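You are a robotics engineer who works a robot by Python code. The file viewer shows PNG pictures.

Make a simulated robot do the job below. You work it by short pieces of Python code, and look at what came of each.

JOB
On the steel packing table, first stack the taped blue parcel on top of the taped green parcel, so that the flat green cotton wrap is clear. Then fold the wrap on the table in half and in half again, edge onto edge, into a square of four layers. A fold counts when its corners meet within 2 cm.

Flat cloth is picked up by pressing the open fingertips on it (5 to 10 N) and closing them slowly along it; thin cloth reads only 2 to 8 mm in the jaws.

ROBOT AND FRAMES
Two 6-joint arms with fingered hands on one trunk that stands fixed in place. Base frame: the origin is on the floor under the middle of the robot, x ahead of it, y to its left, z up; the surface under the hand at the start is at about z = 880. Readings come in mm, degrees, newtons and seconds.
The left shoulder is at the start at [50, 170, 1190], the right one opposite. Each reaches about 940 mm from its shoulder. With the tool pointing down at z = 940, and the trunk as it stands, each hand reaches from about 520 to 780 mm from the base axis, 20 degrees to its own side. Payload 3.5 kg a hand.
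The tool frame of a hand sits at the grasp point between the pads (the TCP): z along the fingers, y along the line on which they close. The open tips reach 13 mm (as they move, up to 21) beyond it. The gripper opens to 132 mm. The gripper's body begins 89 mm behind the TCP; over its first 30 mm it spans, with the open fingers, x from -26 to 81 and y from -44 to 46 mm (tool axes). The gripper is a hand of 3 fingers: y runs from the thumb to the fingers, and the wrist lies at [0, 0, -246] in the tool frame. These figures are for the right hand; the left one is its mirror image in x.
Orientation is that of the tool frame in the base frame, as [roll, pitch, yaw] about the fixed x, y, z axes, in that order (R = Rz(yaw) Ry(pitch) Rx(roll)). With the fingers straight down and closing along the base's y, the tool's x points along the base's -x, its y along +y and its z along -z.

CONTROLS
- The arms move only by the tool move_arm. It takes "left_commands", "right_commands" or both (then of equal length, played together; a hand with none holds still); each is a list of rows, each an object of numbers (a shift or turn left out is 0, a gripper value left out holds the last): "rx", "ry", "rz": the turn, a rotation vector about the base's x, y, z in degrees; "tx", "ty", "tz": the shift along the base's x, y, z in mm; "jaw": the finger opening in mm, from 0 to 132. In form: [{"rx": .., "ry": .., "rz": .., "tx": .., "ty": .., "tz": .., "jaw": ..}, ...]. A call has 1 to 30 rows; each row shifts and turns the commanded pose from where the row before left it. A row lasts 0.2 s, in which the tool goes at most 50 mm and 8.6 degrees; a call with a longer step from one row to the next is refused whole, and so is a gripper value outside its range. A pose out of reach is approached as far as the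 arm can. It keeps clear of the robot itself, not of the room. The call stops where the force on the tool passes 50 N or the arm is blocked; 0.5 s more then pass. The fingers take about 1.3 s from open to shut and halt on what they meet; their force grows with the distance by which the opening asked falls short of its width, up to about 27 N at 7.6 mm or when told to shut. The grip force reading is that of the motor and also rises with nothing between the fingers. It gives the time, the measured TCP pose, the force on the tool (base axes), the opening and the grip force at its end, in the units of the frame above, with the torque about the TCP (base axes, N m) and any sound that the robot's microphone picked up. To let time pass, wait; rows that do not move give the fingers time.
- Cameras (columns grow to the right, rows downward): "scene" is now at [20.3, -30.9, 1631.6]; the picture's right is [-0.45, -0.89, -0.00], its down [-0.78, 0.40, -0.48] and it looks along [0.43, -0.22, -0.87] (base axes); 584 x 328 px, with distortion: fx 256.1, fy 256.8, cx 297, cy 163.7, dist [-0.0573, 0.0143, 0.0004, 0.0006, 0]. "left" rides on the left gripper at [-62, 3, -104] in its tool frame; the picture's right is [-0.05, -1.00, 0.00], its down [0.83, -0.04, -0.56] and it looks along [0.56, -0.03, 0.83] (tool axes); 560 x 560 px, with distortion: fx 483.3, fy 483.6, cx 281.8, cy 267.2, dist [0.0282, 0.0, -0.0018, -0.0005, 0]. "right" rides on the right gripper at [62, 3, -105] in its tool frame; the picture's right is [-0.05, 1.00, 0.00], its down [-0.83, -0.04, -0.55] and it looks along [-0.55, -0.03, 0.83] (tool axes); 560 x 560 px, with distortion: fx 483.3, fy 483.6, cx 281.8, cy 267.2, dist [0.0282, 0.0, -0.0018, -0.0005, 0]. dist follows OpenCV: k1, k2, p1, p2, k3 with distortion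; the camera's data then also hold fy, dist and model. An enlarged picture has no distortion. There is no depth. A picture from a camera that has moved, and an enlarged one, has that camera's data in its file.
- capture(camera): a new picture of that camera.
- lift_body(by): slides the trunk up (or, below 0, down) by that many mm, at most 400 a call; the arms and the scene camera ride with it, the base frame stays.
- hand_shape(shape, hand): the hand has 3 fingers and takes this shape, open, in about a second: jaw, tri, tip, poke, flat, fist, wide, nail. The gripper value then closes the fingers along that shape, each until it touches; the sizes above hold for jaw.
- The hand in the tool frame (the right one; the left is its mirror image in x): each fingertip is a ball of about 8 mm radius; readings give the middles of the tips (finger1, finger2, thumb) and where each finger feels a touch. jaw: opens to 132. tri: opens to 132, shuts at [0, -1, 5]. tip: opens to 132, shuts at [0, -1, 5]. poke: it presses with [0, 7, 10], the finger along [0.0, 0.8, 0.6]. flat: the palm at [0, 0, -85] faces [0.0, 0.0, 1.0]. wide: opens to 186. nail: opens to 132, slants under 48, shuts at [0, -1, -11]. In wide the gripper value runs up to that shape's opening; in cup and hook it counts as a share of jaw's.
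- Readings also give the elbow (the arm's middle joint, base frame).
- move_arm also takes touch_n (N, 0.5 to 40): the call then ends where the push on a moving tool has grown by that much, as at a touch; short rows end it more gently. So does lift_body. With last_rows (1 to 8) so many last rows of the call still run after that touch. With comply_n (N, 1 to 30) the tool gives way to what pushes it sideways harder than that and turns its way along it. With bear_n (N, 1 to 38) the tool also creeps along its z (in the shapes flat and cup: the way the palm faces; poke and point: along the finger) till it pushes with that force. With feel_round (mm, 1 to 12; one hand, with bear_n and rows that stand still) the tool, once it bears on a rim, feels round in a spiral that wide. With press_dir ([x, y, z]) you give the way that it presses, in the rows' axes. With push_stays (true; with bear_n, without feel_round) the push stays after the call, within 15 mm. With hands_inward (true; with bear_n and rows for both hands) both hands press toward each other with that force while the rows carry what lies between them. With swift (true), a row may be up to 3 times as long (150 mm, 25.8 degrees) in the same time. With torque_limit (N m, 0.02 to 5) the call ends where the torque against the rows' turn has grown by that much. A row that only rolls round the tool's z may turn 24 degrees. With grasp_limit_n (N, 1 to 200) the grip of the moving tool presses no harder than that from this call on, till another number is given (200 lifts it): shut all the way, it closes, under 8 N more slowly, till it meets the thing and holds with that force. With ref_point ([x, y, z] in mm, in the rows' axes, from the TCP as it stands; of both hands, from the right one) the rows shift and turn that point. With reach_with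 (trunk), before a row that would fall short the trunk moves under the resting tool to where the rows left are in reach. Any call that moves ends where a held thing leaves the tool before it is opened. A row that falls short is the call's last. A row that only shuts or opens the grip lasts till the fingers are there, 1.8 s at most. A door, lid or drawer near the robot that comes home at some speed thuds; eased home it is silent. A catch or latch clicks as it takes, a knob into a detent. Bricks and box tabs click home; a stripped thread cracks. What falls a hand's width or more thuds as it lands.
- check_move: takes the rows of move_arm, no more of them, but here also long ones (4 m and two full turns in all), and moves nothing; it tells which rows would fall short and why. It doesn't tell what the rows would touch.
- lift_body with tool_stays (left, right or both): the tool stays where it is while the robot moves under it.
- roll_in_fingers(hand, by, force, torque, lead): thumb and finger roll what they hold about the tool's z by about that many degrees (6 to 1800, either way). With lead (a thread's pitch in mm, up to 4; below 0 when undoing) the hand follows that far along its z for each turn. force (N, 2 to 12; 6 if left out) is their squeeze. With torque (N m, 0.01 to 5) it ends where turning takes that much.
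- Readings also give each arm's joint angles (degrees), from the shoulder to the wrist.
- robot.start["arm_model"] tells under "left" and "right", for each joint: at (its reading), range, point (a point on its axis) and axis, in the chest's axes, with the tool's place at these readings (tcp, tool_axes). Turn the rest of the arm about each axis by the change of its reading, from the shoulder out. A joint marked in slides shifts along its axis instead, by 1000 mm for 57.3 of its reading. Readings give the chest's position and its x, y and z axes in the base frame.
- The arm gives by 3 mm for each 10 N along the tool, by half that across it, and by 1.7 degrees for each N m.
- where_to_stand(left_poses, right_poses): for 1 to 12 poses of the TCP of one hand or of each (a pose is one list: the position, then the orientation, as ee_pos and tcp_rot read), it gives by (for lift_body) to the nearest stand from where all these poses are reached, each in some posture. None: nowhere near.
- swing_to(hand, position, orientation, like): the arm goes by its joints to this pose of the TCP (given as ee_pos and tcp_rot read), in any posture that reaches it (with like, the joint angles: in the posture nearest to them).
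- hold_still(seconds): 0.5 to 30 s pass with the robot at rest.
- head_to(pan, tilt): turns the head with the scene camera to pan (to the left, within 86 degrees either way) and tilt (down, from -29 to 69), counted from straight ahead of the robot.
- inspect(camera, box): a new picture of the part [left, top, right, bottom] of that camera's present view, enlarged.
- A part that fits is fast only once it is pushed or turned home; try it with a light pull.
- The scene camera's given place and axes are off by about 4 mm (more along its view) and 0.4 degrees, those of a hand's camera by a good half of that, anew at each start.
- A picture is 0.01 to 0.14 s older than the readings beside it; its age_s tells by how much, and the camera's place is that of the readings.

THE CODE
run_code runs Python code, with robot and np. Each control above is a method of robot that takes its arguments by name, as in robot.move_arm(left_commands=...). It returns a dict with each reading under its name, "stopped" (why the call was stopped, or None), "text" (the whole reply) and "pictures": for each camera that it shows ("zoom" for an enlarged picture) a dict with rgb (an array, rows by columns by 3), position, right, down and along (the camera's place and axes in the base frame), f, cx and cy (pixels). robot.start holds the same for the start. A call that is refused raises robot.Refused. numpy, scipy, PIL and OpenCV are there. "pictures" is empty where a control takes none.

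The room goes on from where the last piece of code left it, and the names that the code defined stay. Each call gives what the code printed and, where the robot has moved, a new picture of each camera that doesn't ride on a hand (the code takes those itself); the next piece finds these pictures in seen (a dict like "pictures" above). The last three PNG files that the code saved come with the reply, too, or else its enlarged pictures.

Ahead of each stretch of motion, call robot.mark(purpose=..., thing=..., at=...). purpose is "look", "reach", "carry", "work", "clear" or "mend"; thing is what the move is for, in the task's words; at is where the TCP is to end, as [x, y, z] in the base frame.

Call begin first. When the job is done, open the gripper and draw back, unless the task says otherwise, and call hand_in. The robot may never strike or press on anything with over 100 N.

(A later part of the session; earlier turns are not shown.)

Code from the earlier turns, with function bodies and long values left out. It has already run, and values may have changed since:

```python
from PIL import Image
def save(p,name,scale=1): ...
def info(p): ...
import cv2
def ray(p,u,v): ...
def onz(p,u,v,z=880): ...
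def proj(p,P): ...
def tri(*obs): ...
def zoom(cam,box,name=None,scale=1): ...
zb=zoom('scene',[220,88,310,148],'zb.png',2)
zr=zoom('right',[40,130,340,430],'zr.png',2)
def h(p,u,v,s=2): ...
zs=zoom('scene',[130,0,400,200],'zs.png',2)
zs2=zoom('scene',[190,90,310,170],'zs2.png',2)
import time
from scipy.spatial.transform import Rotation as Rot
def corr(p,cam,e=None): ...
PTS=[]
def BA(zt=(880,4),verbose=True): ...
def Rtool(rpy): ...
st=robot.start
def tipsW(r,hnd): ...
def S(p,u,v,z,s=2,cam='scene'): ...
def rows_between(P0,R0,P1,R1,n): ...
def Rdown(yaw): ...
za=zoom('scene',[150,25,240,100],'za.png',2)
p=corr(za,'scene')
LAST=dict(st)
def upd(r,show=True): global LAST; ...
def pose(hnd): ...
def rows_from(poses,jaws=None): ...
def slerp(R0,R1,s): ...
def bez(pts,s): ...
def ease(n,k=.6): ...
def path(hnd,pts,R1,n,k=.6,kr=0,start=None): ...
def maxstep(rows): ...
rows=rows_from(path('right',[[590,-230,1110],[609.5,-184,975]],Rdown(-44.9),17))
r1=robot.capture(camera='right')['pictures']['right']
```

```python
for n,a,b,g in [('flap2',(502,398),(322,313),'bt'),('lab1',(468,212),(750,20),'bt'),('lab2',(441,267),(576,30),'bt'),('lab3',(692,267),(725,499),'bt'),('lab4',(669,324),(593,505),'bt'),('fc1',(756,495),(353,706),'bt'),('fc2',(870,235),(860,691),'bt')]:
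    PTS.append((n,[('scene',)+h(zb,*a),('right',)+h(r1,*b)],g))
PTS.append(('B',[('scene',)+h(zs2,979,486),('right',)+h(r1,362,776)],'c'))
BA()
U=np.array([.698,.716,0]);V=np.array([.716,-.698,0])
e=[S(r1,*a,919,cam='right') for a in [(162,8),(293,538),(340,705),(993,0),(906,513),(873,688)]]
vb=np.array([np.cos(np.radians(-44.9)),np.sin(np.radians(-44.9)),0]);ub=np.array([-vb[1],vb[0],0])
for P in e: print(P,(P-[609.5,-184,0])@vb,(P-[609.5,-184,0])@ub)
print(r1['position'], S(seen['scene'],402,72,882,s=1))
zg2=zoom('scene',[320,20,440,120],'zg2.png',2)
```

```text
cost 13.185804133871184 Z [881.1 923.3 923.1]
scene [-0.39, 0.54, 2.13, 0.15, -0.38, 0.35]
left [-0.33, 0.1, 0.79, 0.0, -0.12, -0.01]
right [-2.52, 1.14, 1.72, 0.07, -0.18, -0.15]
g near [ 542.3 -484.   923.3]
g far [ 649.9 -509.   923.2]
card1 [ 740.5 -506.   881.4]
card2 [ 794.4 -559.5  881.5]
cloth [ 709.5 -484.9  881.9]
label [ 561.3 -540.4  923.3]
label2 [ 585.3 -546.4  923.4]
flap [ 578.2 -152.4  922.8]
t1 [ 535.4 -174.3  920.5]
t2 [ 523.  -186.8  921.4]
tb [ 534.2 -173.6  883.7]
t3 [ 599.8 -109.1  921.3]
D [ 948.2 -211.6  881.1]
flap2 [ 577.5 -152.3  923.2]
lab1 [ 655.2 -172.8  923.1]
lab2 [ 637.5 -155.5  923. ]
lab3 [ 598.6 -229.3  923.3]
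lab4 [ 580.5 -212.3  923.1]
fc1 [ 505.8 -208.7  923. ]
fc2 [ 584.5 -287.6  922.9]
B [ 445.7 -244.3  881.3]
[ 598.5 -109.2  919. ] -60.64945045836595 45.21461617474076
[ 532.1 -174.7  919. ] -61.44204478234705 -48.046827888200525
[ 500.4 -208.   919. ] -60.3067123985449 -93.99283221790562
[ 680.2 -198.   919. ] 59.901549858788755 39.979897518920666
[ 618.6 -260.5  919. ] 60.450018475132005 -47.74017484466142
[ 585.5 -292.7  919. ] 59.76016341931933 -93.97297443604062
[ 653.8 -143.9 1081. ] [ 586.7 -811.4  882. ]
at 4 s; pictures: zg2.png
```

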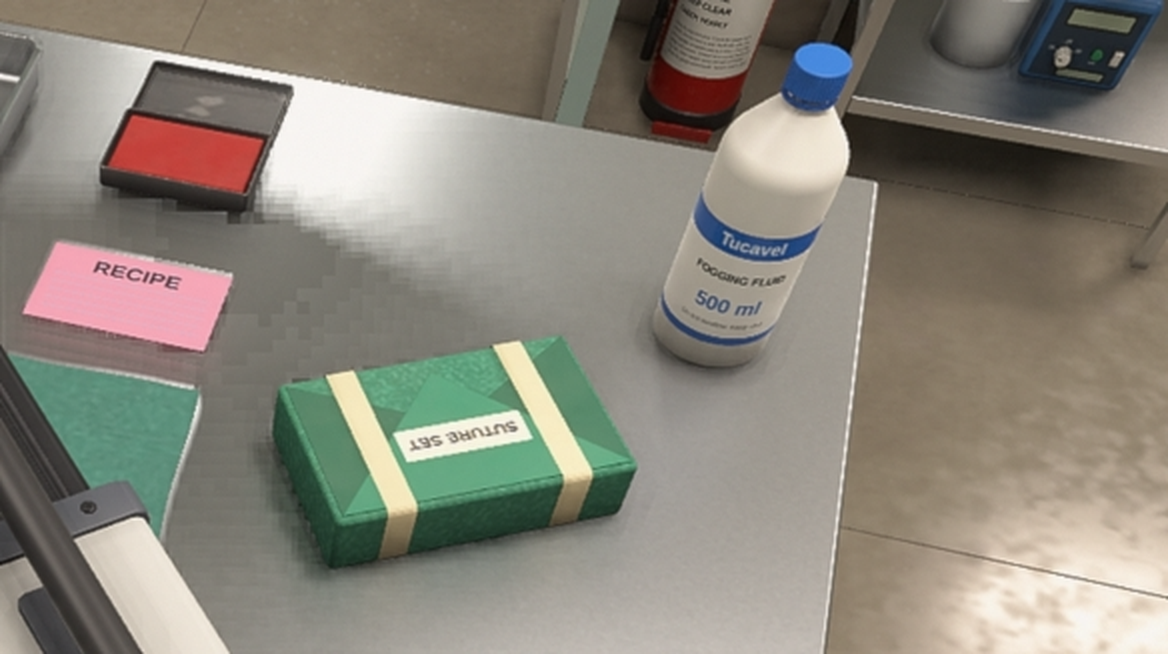

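```python
c=robot.capture(camera='right'); print({k:v for k,v in c.items() if k not in('pictures',)}, c['pictures']['right']['position'])
robot.mark(purpose='reach',thing='taped blue parcel',at=[609,-184,910])
r=upd(robot.move_arm(right_commands=[dict(tz=-20,tx=-.3),dict(tz=-20),dict(tz=-15),dict(tz=-10)],touch_n=6))
r2=robot.capture(camera='right')['pictures']['right']; save(r2,'r.png',1)
```

```text
{'stopped': None, 'text': 'taken', 'taken': ''} [ 653.8 -143.9 1081. ]
t: 8.1
left_ee_pos: [565.8, 9.9, 1153.4]
left_tcp_rot: [179.8, -0.1, -180.0]
left_wrist_force: [0.2, -0.3, 1.1]
left_moment: [0.01, 0.03, 0.02]
left_opening: 131.7
left_finger_force: 0.0
left_shape: jaw
left_fingertips: [[-11.5, 74.2, 5.3], [12.5, 73.9, 4.6], [0.2, -75.0, 3.8]]
left_joint angles: [-17.3, 111.4, 0.0, 9.1, 0.0, -111.5, 107.3]
left_elbow: [475.7, 38.1, 1364.4]
right_ee_pos: [608.2, -185.0, 912.7]
right_tcp_rot: [-179.7, 0.0, 45.1]
right_wrist_force: [0.0, 0.1, 0.8]
right_moment: [0.02, 0.0, 0.0]
right_opening: 132.1
right_finger_force: 0.1
right_shape: jaw
right_fingertips: [[11.5, 74.3, 4.4], [-11.6, 74.9, 5.2], [-0.1, -75.0, 4.6]]
right_joint angles: [1.6, 87.0, 0.0, 8.0, 0.1, -87.2, 43.3]
right_elbow: [506.2, -183.0, 1164.6]
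right joints allow a turn about the tool's z of: [120.0, -210.0]
trunk travel left (down, up): [-675.0, 35.0]
chest position: [1.2, -0.0, 1189.1]
chest axes: [[1.0, 0.0, -0.001], [0.0, 1.0, 0.0002], [0.001, -0.0002, 1.0]]
head pan, tilt: [-26.9, 60.9]
at 8 s; pictures: scene, r.png
```

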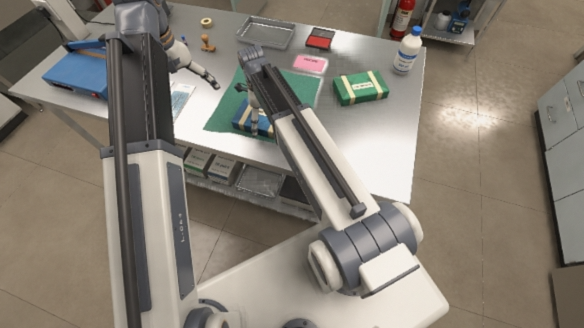

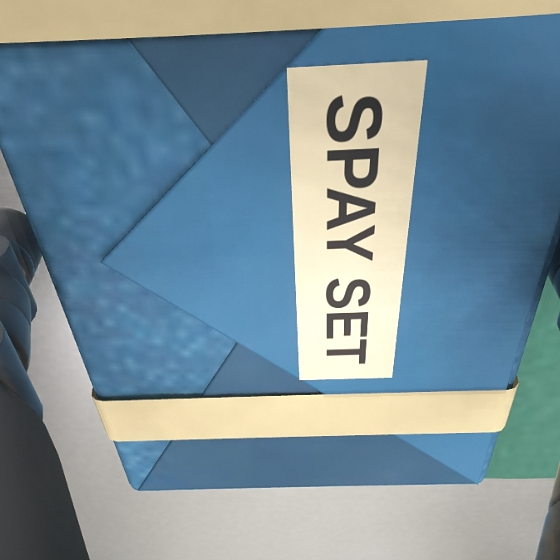

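```python
KEYS=['ee_pos','tcp_rot','wrist_force','moment','opening','finger_force','fingertips']
def brief(r,hands=('left','right')):
    upd(r,False); print('t',r['t'],'stopped',r['stopped'])
    for hn in hands: print(' ',hn,{k:r[hn+'_'+k] for k in KEYS})
    ex=[l for l in r['text'].split('\n') if not any(l.startswith(s) for s in('t:','left_ee','right_ee','left_tcp','right_tcp','left_wrist','right_wrist','left_moment','right_moment','left_open','right_open','left_finger','right_finger','left_shape','right_shape','left_elbow','right_elbow','trunk','chest','head'))]
    print('  ',' | '.join(ex)); return r
r=brief(robot.move_arm(right_commands=[dict(jaw=100)]),['right'])
if r['right_opening']>108:
    robot.mark(purpose='carry',thing='taped blue parcel',at=[576,-585,955])
    r=brief(robot.move_arm(right_commands=[dict(tz=8),dict(tz=16),dict(tz=22)]),['right'])
r3=robot.capture(camera='right')['pictures']['right']; save(r3,'r.png',1)
cg=np.array([S(zg2,*a,921) for a in [(329,525),(637,466),(561,337),(277,387)]]);print(cg,cg.mean(0),np.degrees(np.arctan2(*(cg[0]-cg[1]+cg[3]-cg[2])[1::-1])))
cg=np.array([S(zr,*a,921,cam='right') for a in [(64,238),(1014,390),(908,810),(97,695)]]);print(cg.mean(0))
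```

```text
t 9.4 stopped None
  right {'ee_pos': [607.3, -185.0, 911.5], 'tcp_rot': [-179.7, 0.0, 45.1], 'wrist_force': [0.2, 0.5, 1.1], 'moment': [-0.01, 0.02, -0.02], 'opening': 114.1, 'finger_force': 27.1, 'fingertips': [[12.4, 62.2, 7.9], [-12.2, 62.2, 6.8], [-0.5, -61.9, 5.9]]}
   left_mean force: [-0.11, -0.13, -0.02] | left_joint angles: [-17.3, 111.4, 0.0, 9.1, 0.0, -111.5, 107.3] | right_mean force: [-0.35, 0.11, 0.57] | right_touch: [[11.9, 55.6, 6.9], [-11.0, 55.1, 7.2], [-0.6, -56.1, 1.0]] | right_joint angles: [1.6, 87.0, 0.0, 7.9, 0.1, -87.2, 43.4] | right joints allow a turn about the tool's z of: [120.0, -210.0]
t 10.6 stopped None
  right {'ee_pos': [606.7, -183.8, 955.7], 'tcp_rot': [-179.7, 0.0, 45.1], 'wrist_force': [-0.6, -0.9, -5.6], 'moment': [0.0, -0.02, 0.03], 'opening': 112.9, 'finger_force': 26.8, 'fingertips': [[12.4, 62.2, 7.9], [-12.2, 62.2, 6.8], [-0.5, -61.9, 5.9]]}
   left_joint angles: [-17.3, 111.4, 0.0, 9.1, 0.0, -111.5, 107.3] | right_touch: [[12.4, 57.4, 7.7], [-11.4, 55.7, 7.5], [-0.1, -56.2, 0.3]] | right_joint angles: [1.5, 91.4, 0.0, 7.9, 0.1, -91.7, 43.5] | right joints allow a turn about the tool's z of: [120.0, -210.0]
[[ 542.2 -473.7  921. ]
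 [ 497.2 -662.1  921. ]
 [ 609.5 -687.9  921. ]
 [ 654.3 -505.7  921. ]] [ 575.8 -582.3  921. ] 76.36403770037211
[ 575.4 -585.   921. ]
at 11 s; pictures: scene, r.png
```

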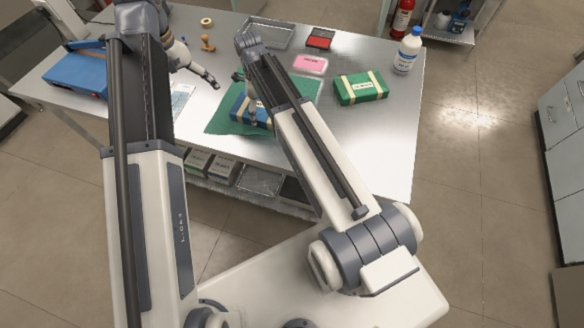

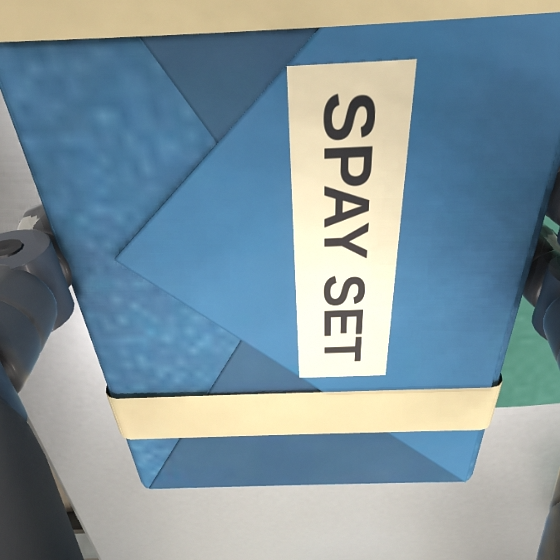

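```python
def pnp(p,cam,obj,img):
    p=corr(p,cam); K=np.array([[p['f'],0,p['cx']],[0,p.get('fy',p['f']),p['cy']],[0,0,1.]])
    ok,rv,tv=cv2.solvePnP(np.array(obj,float),np.array(img,float),K,np.array(p.get('dist',np.zeros(5)),float),flags=cv2.SOLVEPNP_IPPE)
    R=np.stack([p['right'],p['down'],p['along']],1)
    return p['position']+R@tv.ravel(), R@cv2.Rodrigues(rv)[0]
obj=np.array([[577.5,-152.3,0],[655.2,-172.8,0],[637.5,-155.5,0],[598.6,-229.3,0],[580.5,-212.3,0],[505.8,-208.7,0],[584.5,-287.6,0]])-[609,-184,0]
for p,img in ((r2,[(101,262),(427,60),(287,68),(392,378),(299,379),(138,489),(480,483)]),(r3,[(117,260),(416,59),(287,66),(386,375),(299,377),(151,488),(467,481)])):
    t,R=pnp(p,'right',obj,img); print(t,Rot.from_matrix(R).as_rotvec(degrees=True))
time.sleep(1.0)
r4=robot.capture(camera='right')['pictures']['right']; save(r4,'r.png',1); print(r4['position'],r3['position'])
```

```text
[ 609.  -184.8  924.6] [ 0.2 -0.9  0.1]
[ 606.2 -186.2  956.1] [-3.3  3.1  0.2]
[ 654.4 -142.9 1059.3] [ 654.4 -142.9 1059.3]
at 11 s; pictures: r.png
```

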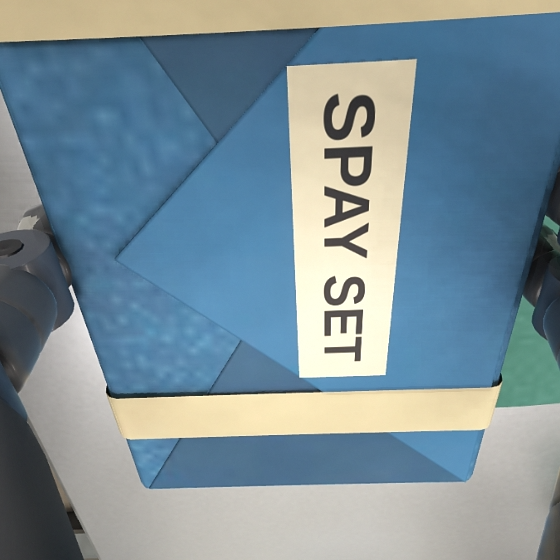

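```python
rows=rows_from(path('right',[[606,-200,1010],[578,-570,1020],[575,-583.5,968]],Rdown(-13.5),14,k=.7,kr=.7))
print(maxstep(rows),robot.check_move(right_commands=rows)['text'])
robot.mark(purpose='carry',thing='taped blue parcel',at=[575,-583.5,952])
r=brief(robot.move_arm(right_commands=rows),['right'])
r4=robot.capture(camera='right')['pictures']['right']; save(r4,'r.png',1)
zg3=zoom('scene',[310,50,410,120],'zg3.png',2)
```

```text
(np.float64(55.028668756993795), np.float64(3.011970736526498)) every row is in reach
right fingertips at the last pose, as now bent (base frame): [[639.0, -587.0, 963.0], [633.0, -610.0, 963.0], [516.0, -569.0, 964.0]]
Traceback (most recent call last):
  File "code15", line 5, in <module>
    r=brief(robot.move_arm(right_commands=rows),['right'])
            ~~~~~~~~~~~~~~^^^^^^^^^^^^^^^^^^^^^
Refused: row 7 steps farther than a row can; nothing moved
at 11 s; pictures: scene
```

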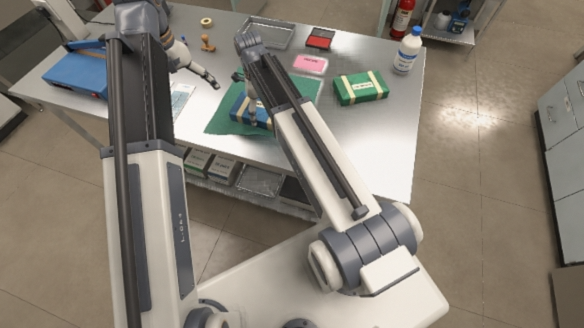

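```python
rows=rows_from(path('right',[[606,-200,1015],[578,-570,1025],[575,-583.5,968]],Rdown(-13.5),16,k=.35,kr=.7))
print(maxstep(rows))
robot.mark(purpose='carry',thing='taped blue parcel',at=[575,-583.5,952])
r=brief(robot.move_arm(right_commands=rows),['right'])
r4=robot.capture(camera='right')['pictures']['right']; save(r4,'r.png',1)
zg3=zoom('scene',[310,50,410,120],'zg3.png',2)
```

```text
(np.float64(42.21717621010799), np.float64(2.638759975903255))
t 14.9 stopped None
  right {'ee_pos': [576.0, -583.1, 970.9], 'tcp_rot': [179.8, -0.1, 76.3], 'wrist_force': [0.2, 0.2, -5.8], 'moment': [0.0, 0.07, 0.0], 'opening': 112.3, 'finger_force': 26.7, 'fingertips': [[12.4, 62.2, 7.9], [-12.2, 62.2, 6.8], [-0.5, -61.9, 5.9]]}
   left_joint angles: [-17.3, 111.4, 0.0, 9.1, 0.0, -111.5, 107.3] | right_touch: [[12.1, 56.3, 7.1], [-10.7, 57.1, 6.5], [-0.2, -56.7, 0.0]] | right_joint angles: [38.3, 92.5, 0.0, 14.2, 0.1, -92.4, -24.4] | right joints allow a turn about the tool's z of: [190.0, -140.0]
at 15 s; pictures: scene, r.png, zg3.png
```

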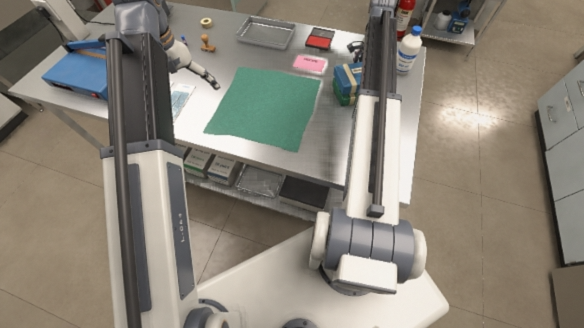

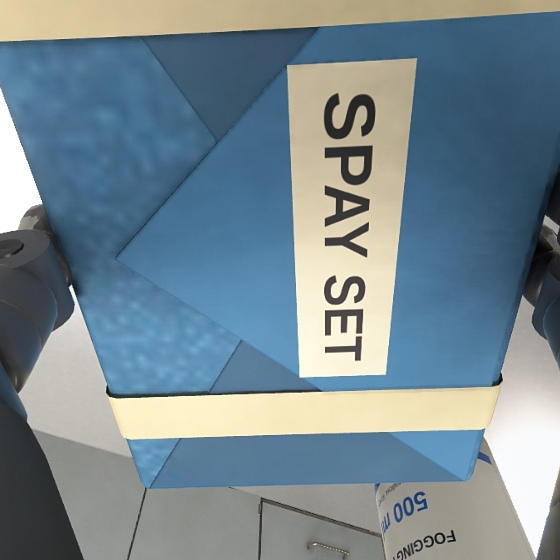

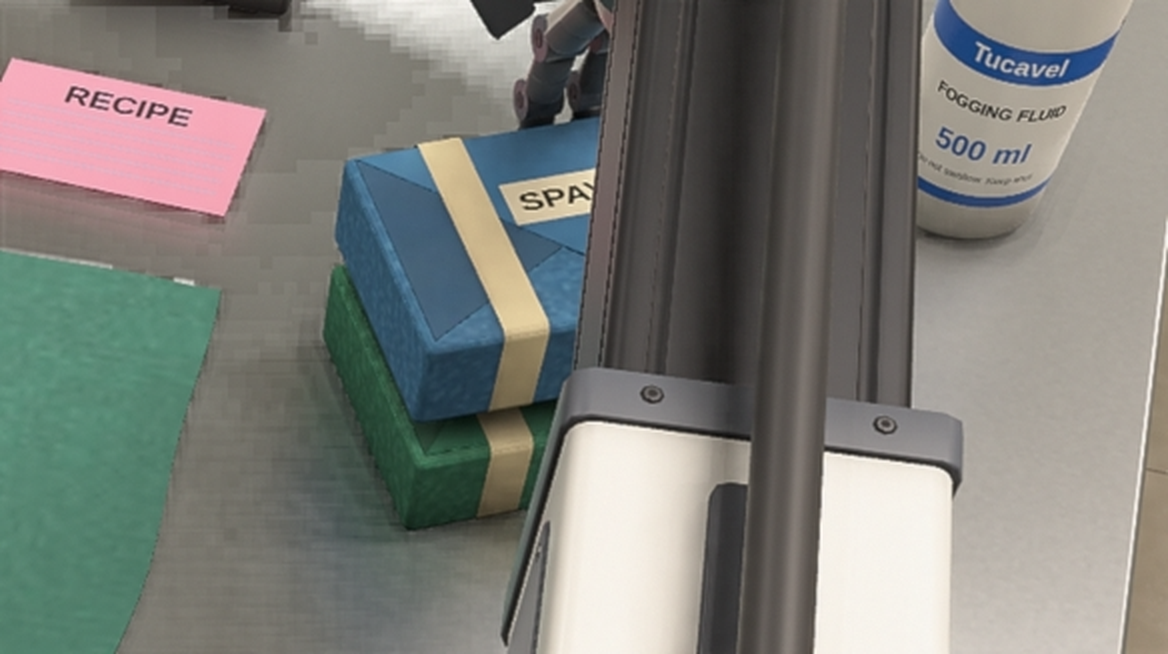

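```python
robot.mark(purpose='carry',thing='taped blue parcel',at=[575,-583.5,951])
r=brief(robot.move_arm(right_commands=[dict(tz=-8),dict(tz=-5),dict(tz=-4),dict(tz=-3),dict(tz=-3),dict(tz=-2)],touch_n=4),['right'])
if r['right_wrist_force'][2]>-3:
    robot.mark(purpose='clear',thing='taped blue parcel',at=[575,-583.5,951])
    r=brief(robot.move_arm(right_commands=[dict(jaw=132)]),['right'])
zg3=zoom('scene',[310,50,410,120],'zg3.png',1)
zw=zoom('scene',[190,55,340,160],'zw.png',2)
```

```text
t 16.6 stopped stopped in row 5 (right hand): the force on the tool changed by as much as was asked; the commanded pose now lies on the row's line, as far along as the tool got
  right {'ee_pos': [576.4, -584.9, 953.9], 'tcp_rot': [179.9, -0.1, 76.3], 'wrist_force': [1.1, -0.1, -3.7], 'moment': [0.02, 0.07, 0.01], 'opening': 112.2, 'finger_force': 26.6, 'fingertips': [[12.4, 62.2, 7.9], [-12.2, 62.2, 6.8], [-0.5, -61.9, 5.9]]}
   left_joint angles: [-17.3, 111.4, 0.0, 9.1, 0.0, -111.5, 107.3] | right_touch: [[11.8, 56.4, 8.0], [-11.5, 57.3, 7.1], [0.2, -55.0, 0.3]] | right_joint angles: [38.2, 91.1, 0.0, 14.2, 0.1, -91.1, -24.4] | right joints allow a turn about the tool's z of: [190.0, -140.0] | stopped in row 5 (right hand): the force on the tool changed by as much as was asked; the commanded pose now lies on the row's line, as far along as the tool got
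at 17 s; pictures: scene, zg3.png, zw.png
```

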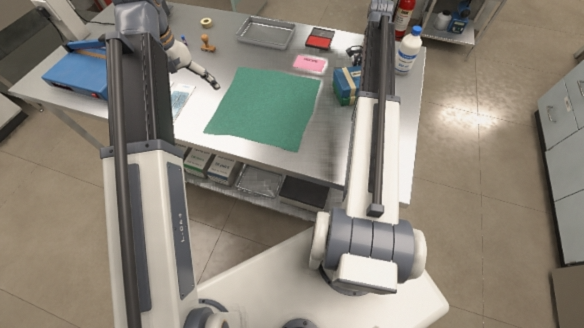

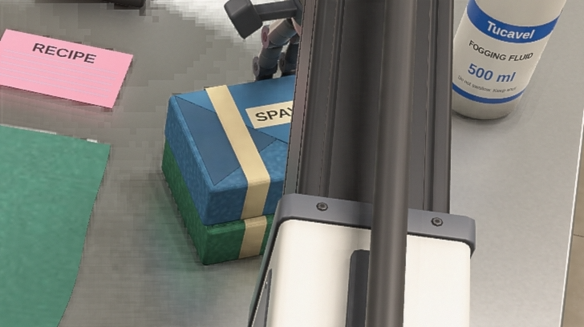

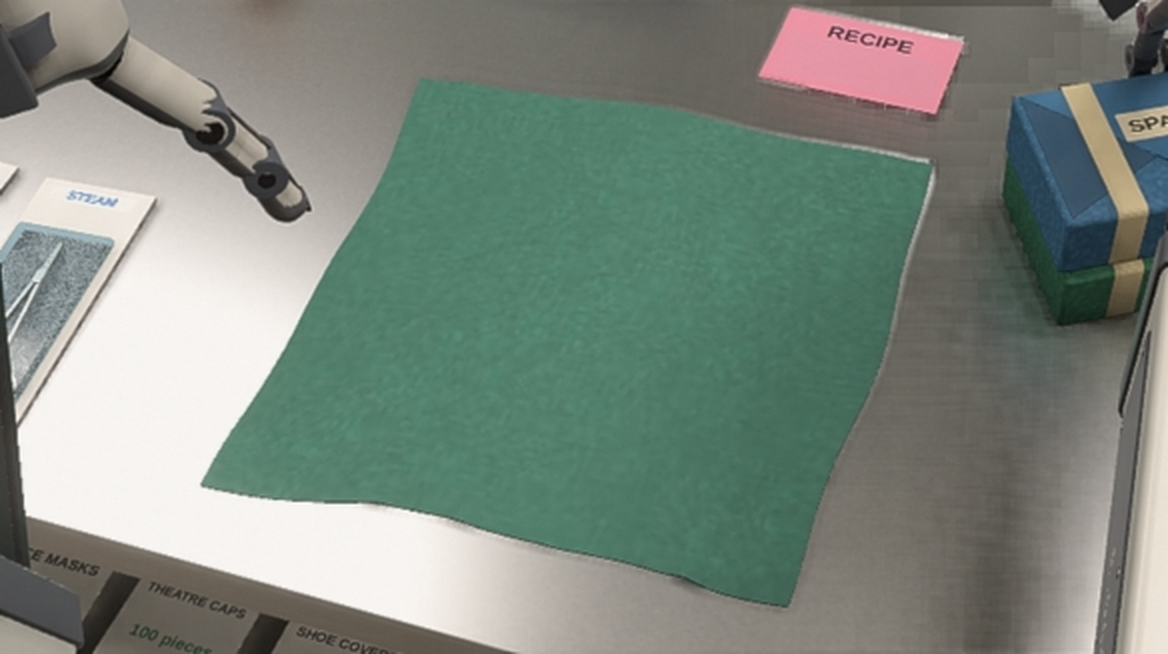

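```python
robot.mark(purpose='clear',thing='taped blue parcel',at=[576,-584,952])
r=brief(robot.move_arm(right_commands=[dict(jaw=132,tz=-1)]),['right'])
robot.mark(purpose='reach',thing='green cotton wrap',at=[660,0,893])
r=brief(robot.hand_shape(shape='tip',hand='left'),['left'])
def uv(P): P=np.array(P,float); return np.array([P@U,P@V,P[2]])
def W(u,v,z): return u*U+v*V+np.array([0,0,z])
U=np.array([np.cos(np.radians(45.5)),np.sin(np.radians(45.5)),0]);V=np.array([U[1],-U[0],0])
print([uv(S(zw,*a,882.5)) for a in [(201,486),(789,606),(931,163),(419,79)]])
print('edge',[uv(S(zs,*a,881)) for a in [(300,455),(857,610)]],[uv(S(seen['scene'],*a,881,s=1)) for a in [(412,200),(425,48)]])
print('pouch',[uv(S(zw,*a,882.5)) for a in [(157,199),(18,428)]])
zl=robot.capture(camera='left')['pictures']['left']; save(zl,'l.png')
za=zoom('scene',[150,25,240,100],'za.png',1)
```

```text
t 17.7 stopped None
  right {'ee_pos': [576.9, -583.8, 952.0], 'tcp_rot': [179.8, -0.1, 76.3], 'wrist_force': [-1.6, -0.2, -0.3], 'moment': [0.04, -0.03, 0.04], 'opening': 132.1, 'finger_force': 0.1, 'fingertips': [[11.1, 72.3, 5.5], [-11.7, 73.5, 6.3], [-0.2, -74.9, 4.9]]}
   left_joint angles: [-17.3, 111.4, 0.0, 9.1, 0.0, -111.5, 107.3] | right_joint angles: [38.1, 90.9, 0.0, 14.2, 0.2, -90.8, -24.3] | right joints allow a turn about the tool's z of: [190.0, -140.0]
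t 18.6 stopped None
  left {'ee_pos': [563.7, 9.6, 1154.0], 'tcp_rot': [179.8, -0.1, -180.0], 'wrist_force': [0.9, 0.1, 0.7], 'moment': [-0.02, -0.01, 0.01], 'opening': 131.7, 'finger_force': 0.0, 'fingertips': [[-11.5, 74.2, 5.3], [12.5, 73.9, 4.6], [0.2, -75.0, 3.8]]}
   left_joint angles: [-17.3, 111.4, 0.0, 9.1, 0.0, -111.5, 107.3] | right_joint angles: [38.2, 90.9, 0.0, 14.2, 0.1, -90.8, -24.3]
[array([490.8, 453.9, 882.5]), array([135.7, 476.5, 882.5]), array([148.8, 835.6, 882.5]), array([510.1, 811.5, 882.5])]
edge [array([580.2, 404.6, 881. ]), array([-59.5, 402.7, 881. ])] [array([-257.4,  415.8,  881. ]), array([-254.4, 1183.6,  881. ])]
pouch [array([629.2, 655. , 882.5]), array([616.9, 460. , 882.5])]
at 19 s; pictures: scene, l.png, za.png
```

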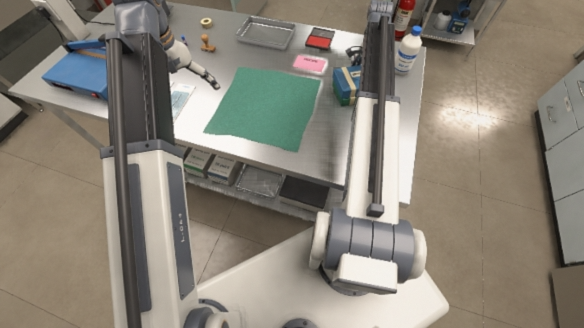

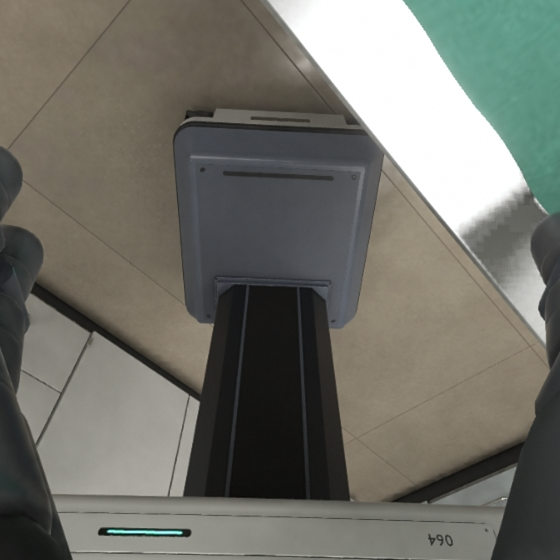

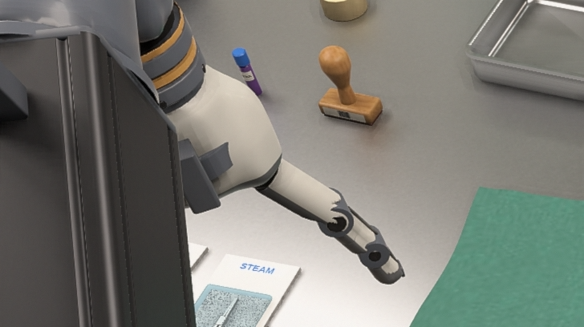

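```python
def az(a): return np.array([np.cos(np.radians(a)),np.sin(np.radians(a)),0])
def Rt(psi,th): return Rot.from_rotvec(-az(psi)*np.radians(th)).as_matrix()@Rdown(psi)
def chk(L=None,R=None):
    kw={}
    if L: kw['left_commands']=rows_from([pose('left')]+L)
    if R: kw['right_commands']=rows_from([pose('right')]+R)
    print(robot.check_move(**kw)['text'])
ps=48.6
Lp=[(W(454,468,940),Rt(ps,35)),(W(454,468,893),Rt(ps,35)),(W(440,440,990),Rt(ps,20)),(W(440,420,1060),Rt(ps,10)),(W(440,450,1100),Rt(ps,10)),(W(440,520,980),Rt(ps,10)),(W(440,600,905),Rt(ps,12))]
Rp=[(W(174,486,990),Rt(ps,0)),(W(174,486,893),Rt(ps,0)),(W(185,440,990),Rt(ps,-5)),(W(185,420,1060),Rt(ps,-5)),(W(185,450,1100),Rt(ps,-5)),(W(185,520,980),Rt(ps,-20)),(W(185,600,905),Rt(ps,-28))]
chk(Lp,Rp)
def outline(p,z=882.5,cam='scene'):
    im=p['rgb'].astype(int); m=((im[...,1]-im[...,0]>18)&(im[...,1]>=im[...,2])).astype(np.uint8)
    m=cv2.morphologyEx(m,cv2.MORPH_OPEN,np.ones((3,3),np.uint8))
    cs,_=cv2.findContours(m,cv2.RETR_EXTERNAL,cv2.CHAIN_APPROX_NONE); c=max(cs,key=cv2.contourArea)[:,0]
    q=corr(p,cam); return np.array([uv(onz(q,float(a),float(b),z)) for a,b in c])
def topview(p,cam='scene',z=882.5,ur=(60,600),vr=(360,900),sc=2,name=None,marks=()):
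    q=corr(p,cam)
    us=np.arange(ur[1],ur[0],-1/sc); vs=np.arange(vr[1],vr[0],-1/sc)
    UU,VV=np.meshgrid(us,vs); P=UU[...,None]*U+VV[...,None]*V+np.array([0,0,z])-q['position']
    x=P@q['right'];y=P@q['down'];zz=P@q['along']; zz=np.where(zz<1,1e-6,zz); x=x/zz;y=y/zz
    if 'dist' in q:
        k1,k2,p1,p2,k3=q['dist']; r2=np.minimum(x*x+y*y,4); c=1+k1*r2+k2*r2*r2
        x,y=x*c+2*p1*x*y+p2*(r2+2*x*x), y*c+p1*(r2+2*y*y)+2*p2*x*y
    im=cv2.remap(p['rgb'],(q['f']*x+q['cx']).astype(np.float32),(q.get('fy',q['f'])*y+q['cy']).astype(np.float32),cv2.INTER_CUBIC)
    im=np.ascontiguousarray(im); st_=50 if ur[1]-ur[0]>250 else 20
    ov=im.copy()
    for g in range(int(np.ceil(ur[0]/st_))*st_,int(ur[1])+1,st_):
        X=int((ur[1]-g)*sc); cv2.line(ov,(X,0),(X,im.shape[0]),(255,255,0),1); cv2.putText(im,str(g),(X+2,14),0,.45,(255,0,0),1)
    for g in range(int(np.ceil(vr[0]/st_))*st_,int(vr[1])+1,st_):
        Y=int((vr[1]-g)*sc); cv2.line(ov,(0,Y),(im.shape[1],Y),(255,255,0),1); cv2.putText(im,str(g),(2,Y-2),0,.45,(255,0,0),1)
    im=cv2.addWeighted(im,.75,ov,.25,0)
    for m in marks: cv2.circle(im,(int((ur[1]-m[0])*sc),int((vr[1]-m[1])*sc)),4,(255,0,255),-1)
    if name: Image.fromarray(im).save(name)
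    return im
zw=zoom('scene',[190,55,340,160]); _=topview(zw,name='top.png')
```

```text
right hand would fall short: row 2, 3, 4 (row 2: joint 3 at its end (1 is at the shoulder); short by 98.0 mm and 0.0 degrees; another posture of the arm reaches the last pose; with reach_with the robot looks for a place from which the rows are in reach)
left fingertips at the last pose, as now bent (base frame): [[795.0, -59.0, 903.0], [777.0, -44.0, 898.0], [687.0, -163.0, 902.0]]
right fingertips at the last pose, as now bent (base frame): [[595.0, -224.0, 906.0], [611.0, -238.0, 894.0], [505.0, -344.0, 902.0]]
at 19 s; pictures: scene, top.png
```

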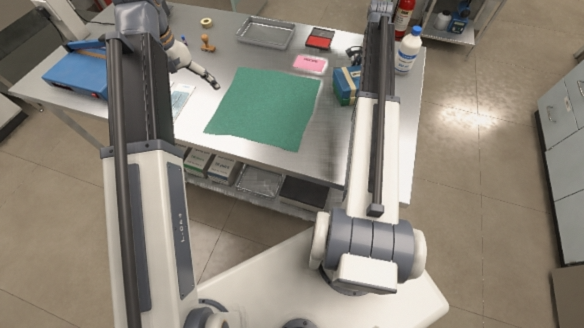

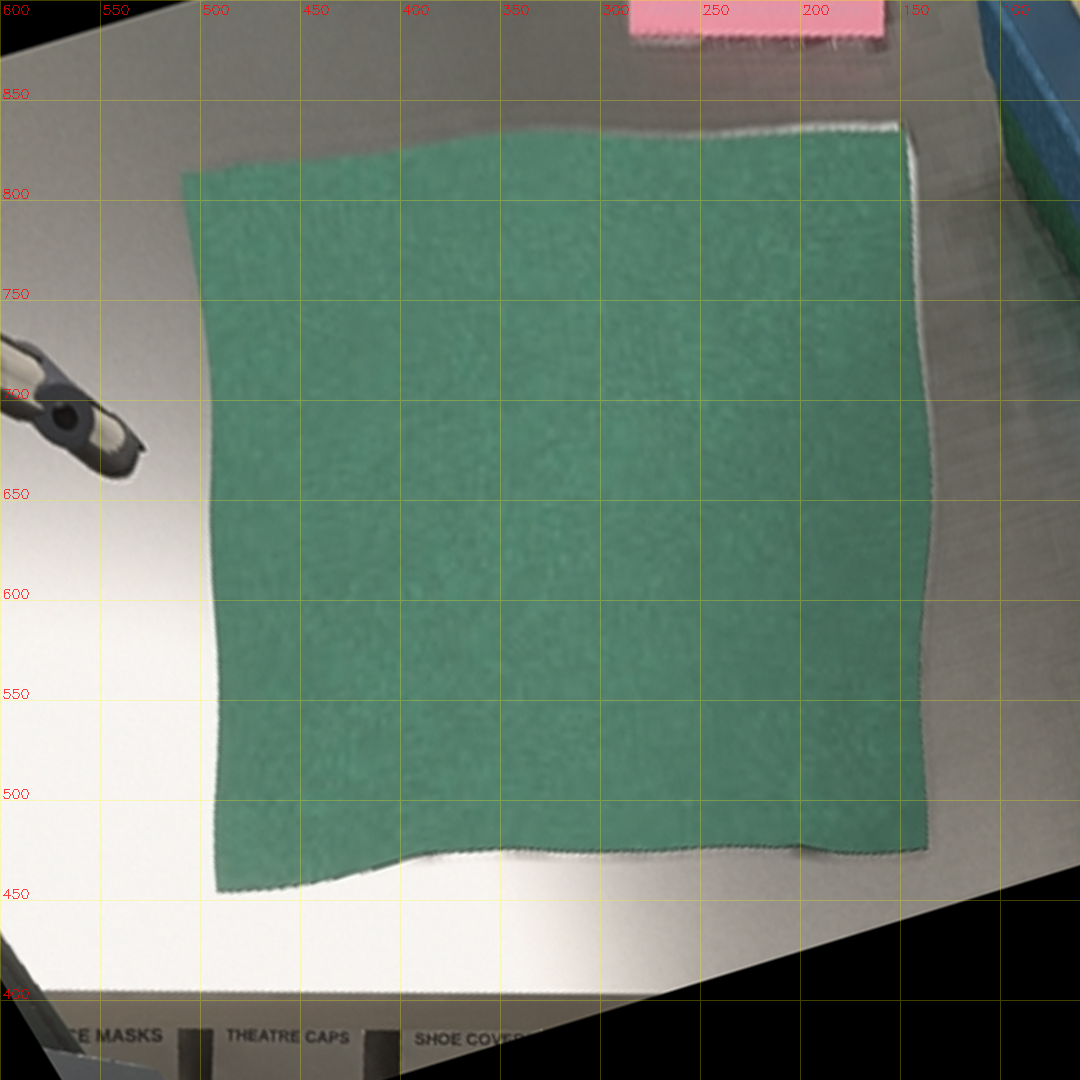

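```python
SH={'left':np.array([50.3,170.6,1189.8]),'right':np.array([50.3,-169.3,1190.])}
def kin(hnd,P,R,dz=0):
    w=np.array(P)-246*R[:,2]-SH[hnd]-[0,0,dz]; r=np.linalg.norm(w)
    return round(r),round(np.degrees(np.arccos(w@R[:,2]/r)))
ps=48.6
nL=18
pl=path('left',[W(440,440,1100),W(454,468,1000),W(454,468,935)],Rt(ps,30),nL,k=.6,kr=.6)
P0,R0=pose('right')
up=[(P0,R0),(P0+[0,0,10],R0),(P0+[0,0,27],R0),(P0+[0,0,48],R0)]
pr=up[:-1]+path('right',[P0+[0,0,100],W(174,500,1040),W(174,488,955)],Rt(46.5,-7),nL-3,k=.3,kr=.6,start=up[-1])
rl=rows_from(pl,[None]*6+list(np.linspace(125,46,nL-6))); rr=rows_from(pr)
print(maxstep(rl),maxstep(rr),[kin('left',*p) for p in pl],[kin('right',*p) for p in pr])
c=robot.check_move(left_commands=rl,right_commands=rr); print(c['text'])
if 'every row' in c['text'] and max(maxstep(rl)[0],maxstep(rr)[0])<50:
    robot.mark(purpose='reach',thing='near corners of the green cotton wrap',at=list(W(454,468,893)))
    r=brief(robot.move_arm(left_commands=rl,right_commands=rr))
    l1=robot.capture(camera='left')['pictures']['left']; save(l1,'l.png',2)
    r1b=robot.capture(camera='right')['pictures']['right']; save(r1b,'r.png',2)
```

```text
(np.float64(18.47335543666381), np.float64(3.6610884160147363)) (np.float64(43.26053812236687), np.float64(5.244008500285203)) [(578, 111), (578, 110), (576, 108), (575, 106), (572, 103), (569, 100), (565, 97), (560, 93), (555, 89), (550, 85), (545, 82), (540, 78), (536, 74), (532, 71), (528, 68), (525, 65), (523, 63), (521, 61), (520, 60)] [(670, 91), (670, 91), (671, 93), (672, 95), (671, 96), (666, 96), (655, 98), (638, 99), (617, 100), (591, 101), (564, 102), (537, 102), (512, 102), (491, 102), (474, 102), (462, 101), (454, 100), (449, 98), (447, 97)]
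every row is in reach
left fingertips at the last pose, as now bent (base frame): [[711.0, 43.0, 938.0], [695.0, 57.0, 926.0], [604.0, -62.0, 933.0]]
right fingertips at the last pose, as now bent (base frame): [[510.0, -155.0, 951.0], [528.0, -172.0, 948.0], [417.0, -272.0, 951.0]]
t 23.3 stopped None
  left {'ee_pos': [652.4, -5.4, 936.2], 'tcp_rot': [-179.6, 29.8, 138.9], 'wrist_force': [0.7, 0.3, 0.4], 'moment': [0.04, 0.03, 0.01], 'opening': 44.7, 'finger_force': 0.1, 'fingertips': [[-12.0, 31.0, 5.3], [11.7, 30.9, 5.6], [0.7, -32.7, 4.1]]}
  right {'ee_pos': [468.4, -215.0, 955.7], 'tcp_rot': [-179.9, -7.3, 136.4], 'wrist_force': [-0.2, 0.0, 0.4], 'moment': [-0.04, -0.01, 0.02], 'opening': 132.1, 'finger_force': 0.2, 'fingertips': [[12.3, 74.1, 6.0], [-11.9, 74.7, 6.4], [0.5, -75.0, 4.6]]}
   left_joint angles: [-10.3, 85.8, 0.0, 5.7, 17.3, -60.9, 54.0] | right_joint angles: [8.6, 91.5, 0.0, 1.4, 4.1, -97.4, -54.8] | left joints allow a turn about the tool's z of: [220.0, -120.0] | right joints allow a turn about the tool's z of: [220.0, -110.0]
at 23 s; pictures: scene, l.png, r.png
```

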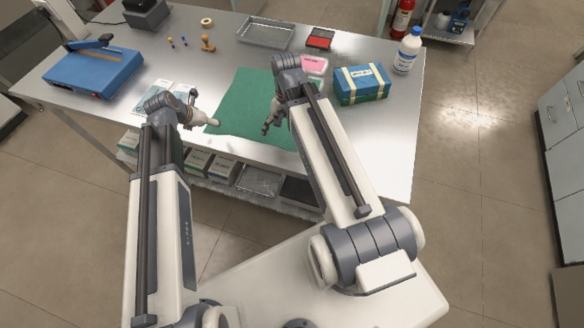

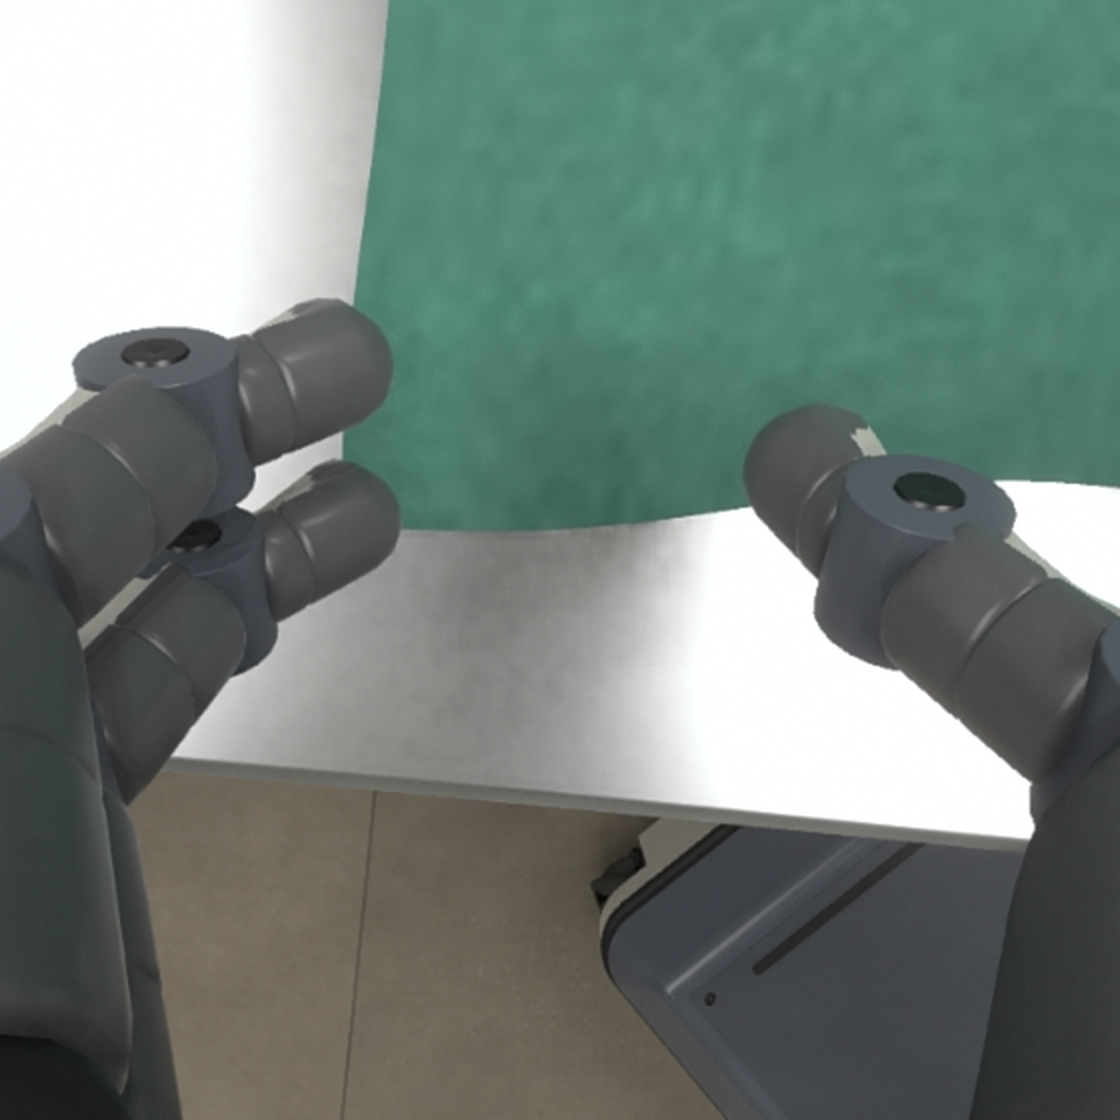

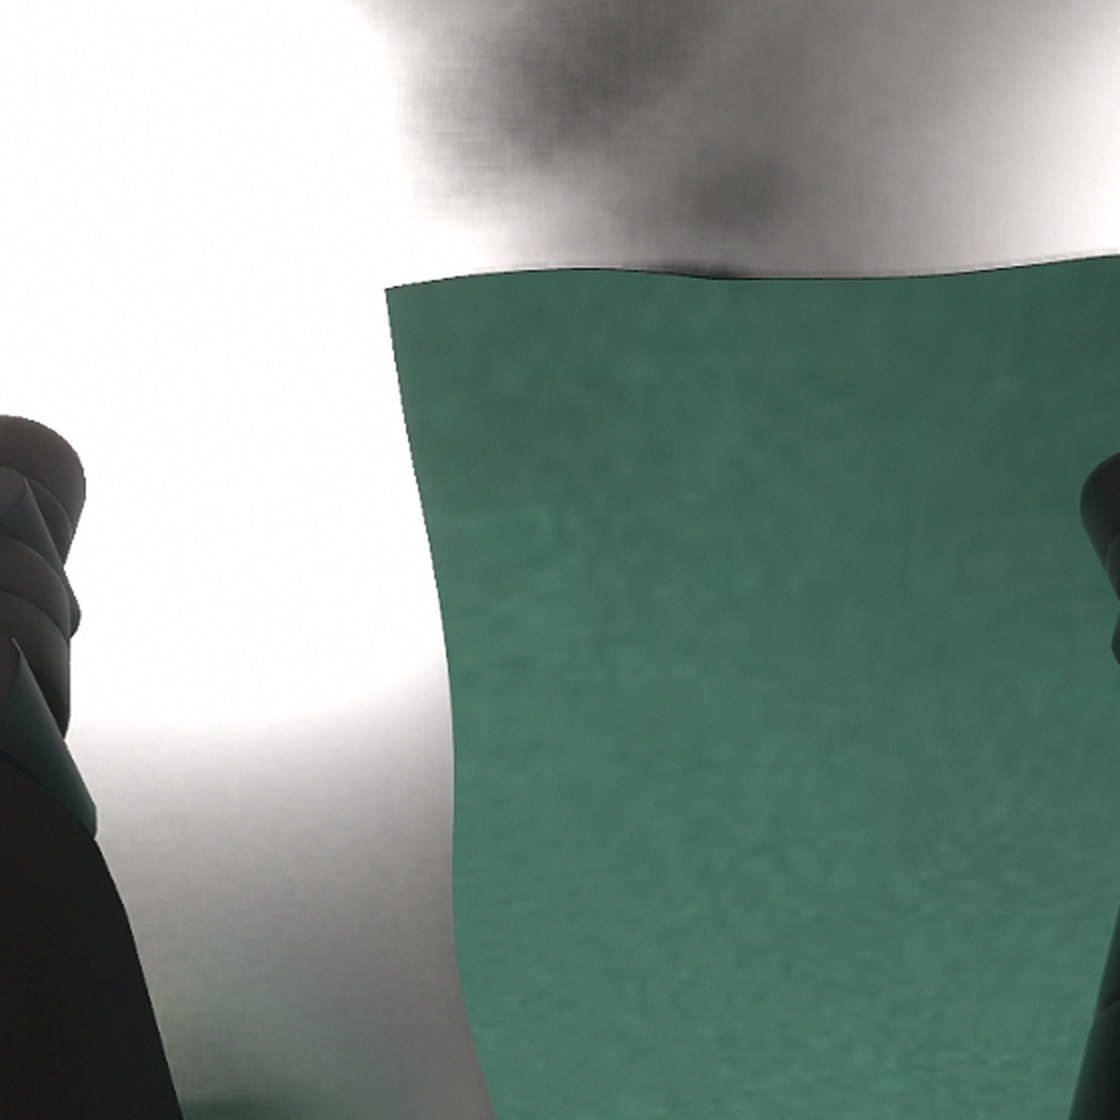

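```python
a=topview(l1,'left',ur=(380,520),vr=(410,530),sc=4); b=topview(r1b,'right',ur=(110,250),vr=(440,560),sc=4)
Image.fromarray(np.hstack([a,b])).save('top.png')
for th in (0,-1,-2,-3,-4):
    P,R=W(176,482,893),Rt(46,th)
    print(th,kin('right',P,R),robot.check_move(right_commands=rows_from([pose('right'),(W(176,484,915),Rt(46,th-1)),(P,R)]))['text'][:150])
ze=zoom('right',[180,110,400,260],'ze.png',2)
```

```text
0 (422, 83) right hand would fall short: row 2 (row 2: joint 3 at its end (1 is at the shoulder); short by 11.0 mm and 1.0 degrees; the last pose is in reach with
-1 (426, 84) every row is in reach
right fingertips at the last pose, as now bent (base frame): [[510.0, -153.0, 887.0], [527.0, -170.0, 887.0], [415.0, -269.0, 88
-2 (429, 85) every row is in reach
right fingertips at the last pose, as now bent (base frame): [[510.0, -153.0, 887.0], [527.0, -170.0, 886.0], [415.0, -269.0, 88
-3 (432, 86) every row is in reach
right fingertips at the last pose, as now bent (base frame): [[510.0, -153.0, 887.0], [527.0, -170.0, 886.0], [415.0, -269.0, 88
-4 (436, 86) every row is in reach
right fingertips at the last pose, as now bent (base frame): [[510.0, -153.0, 888.0], [527.0, -170.0, 886.0], [415.0, -269.0, 88
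at 23 s; pictures: scene, top.png, ze.png
```

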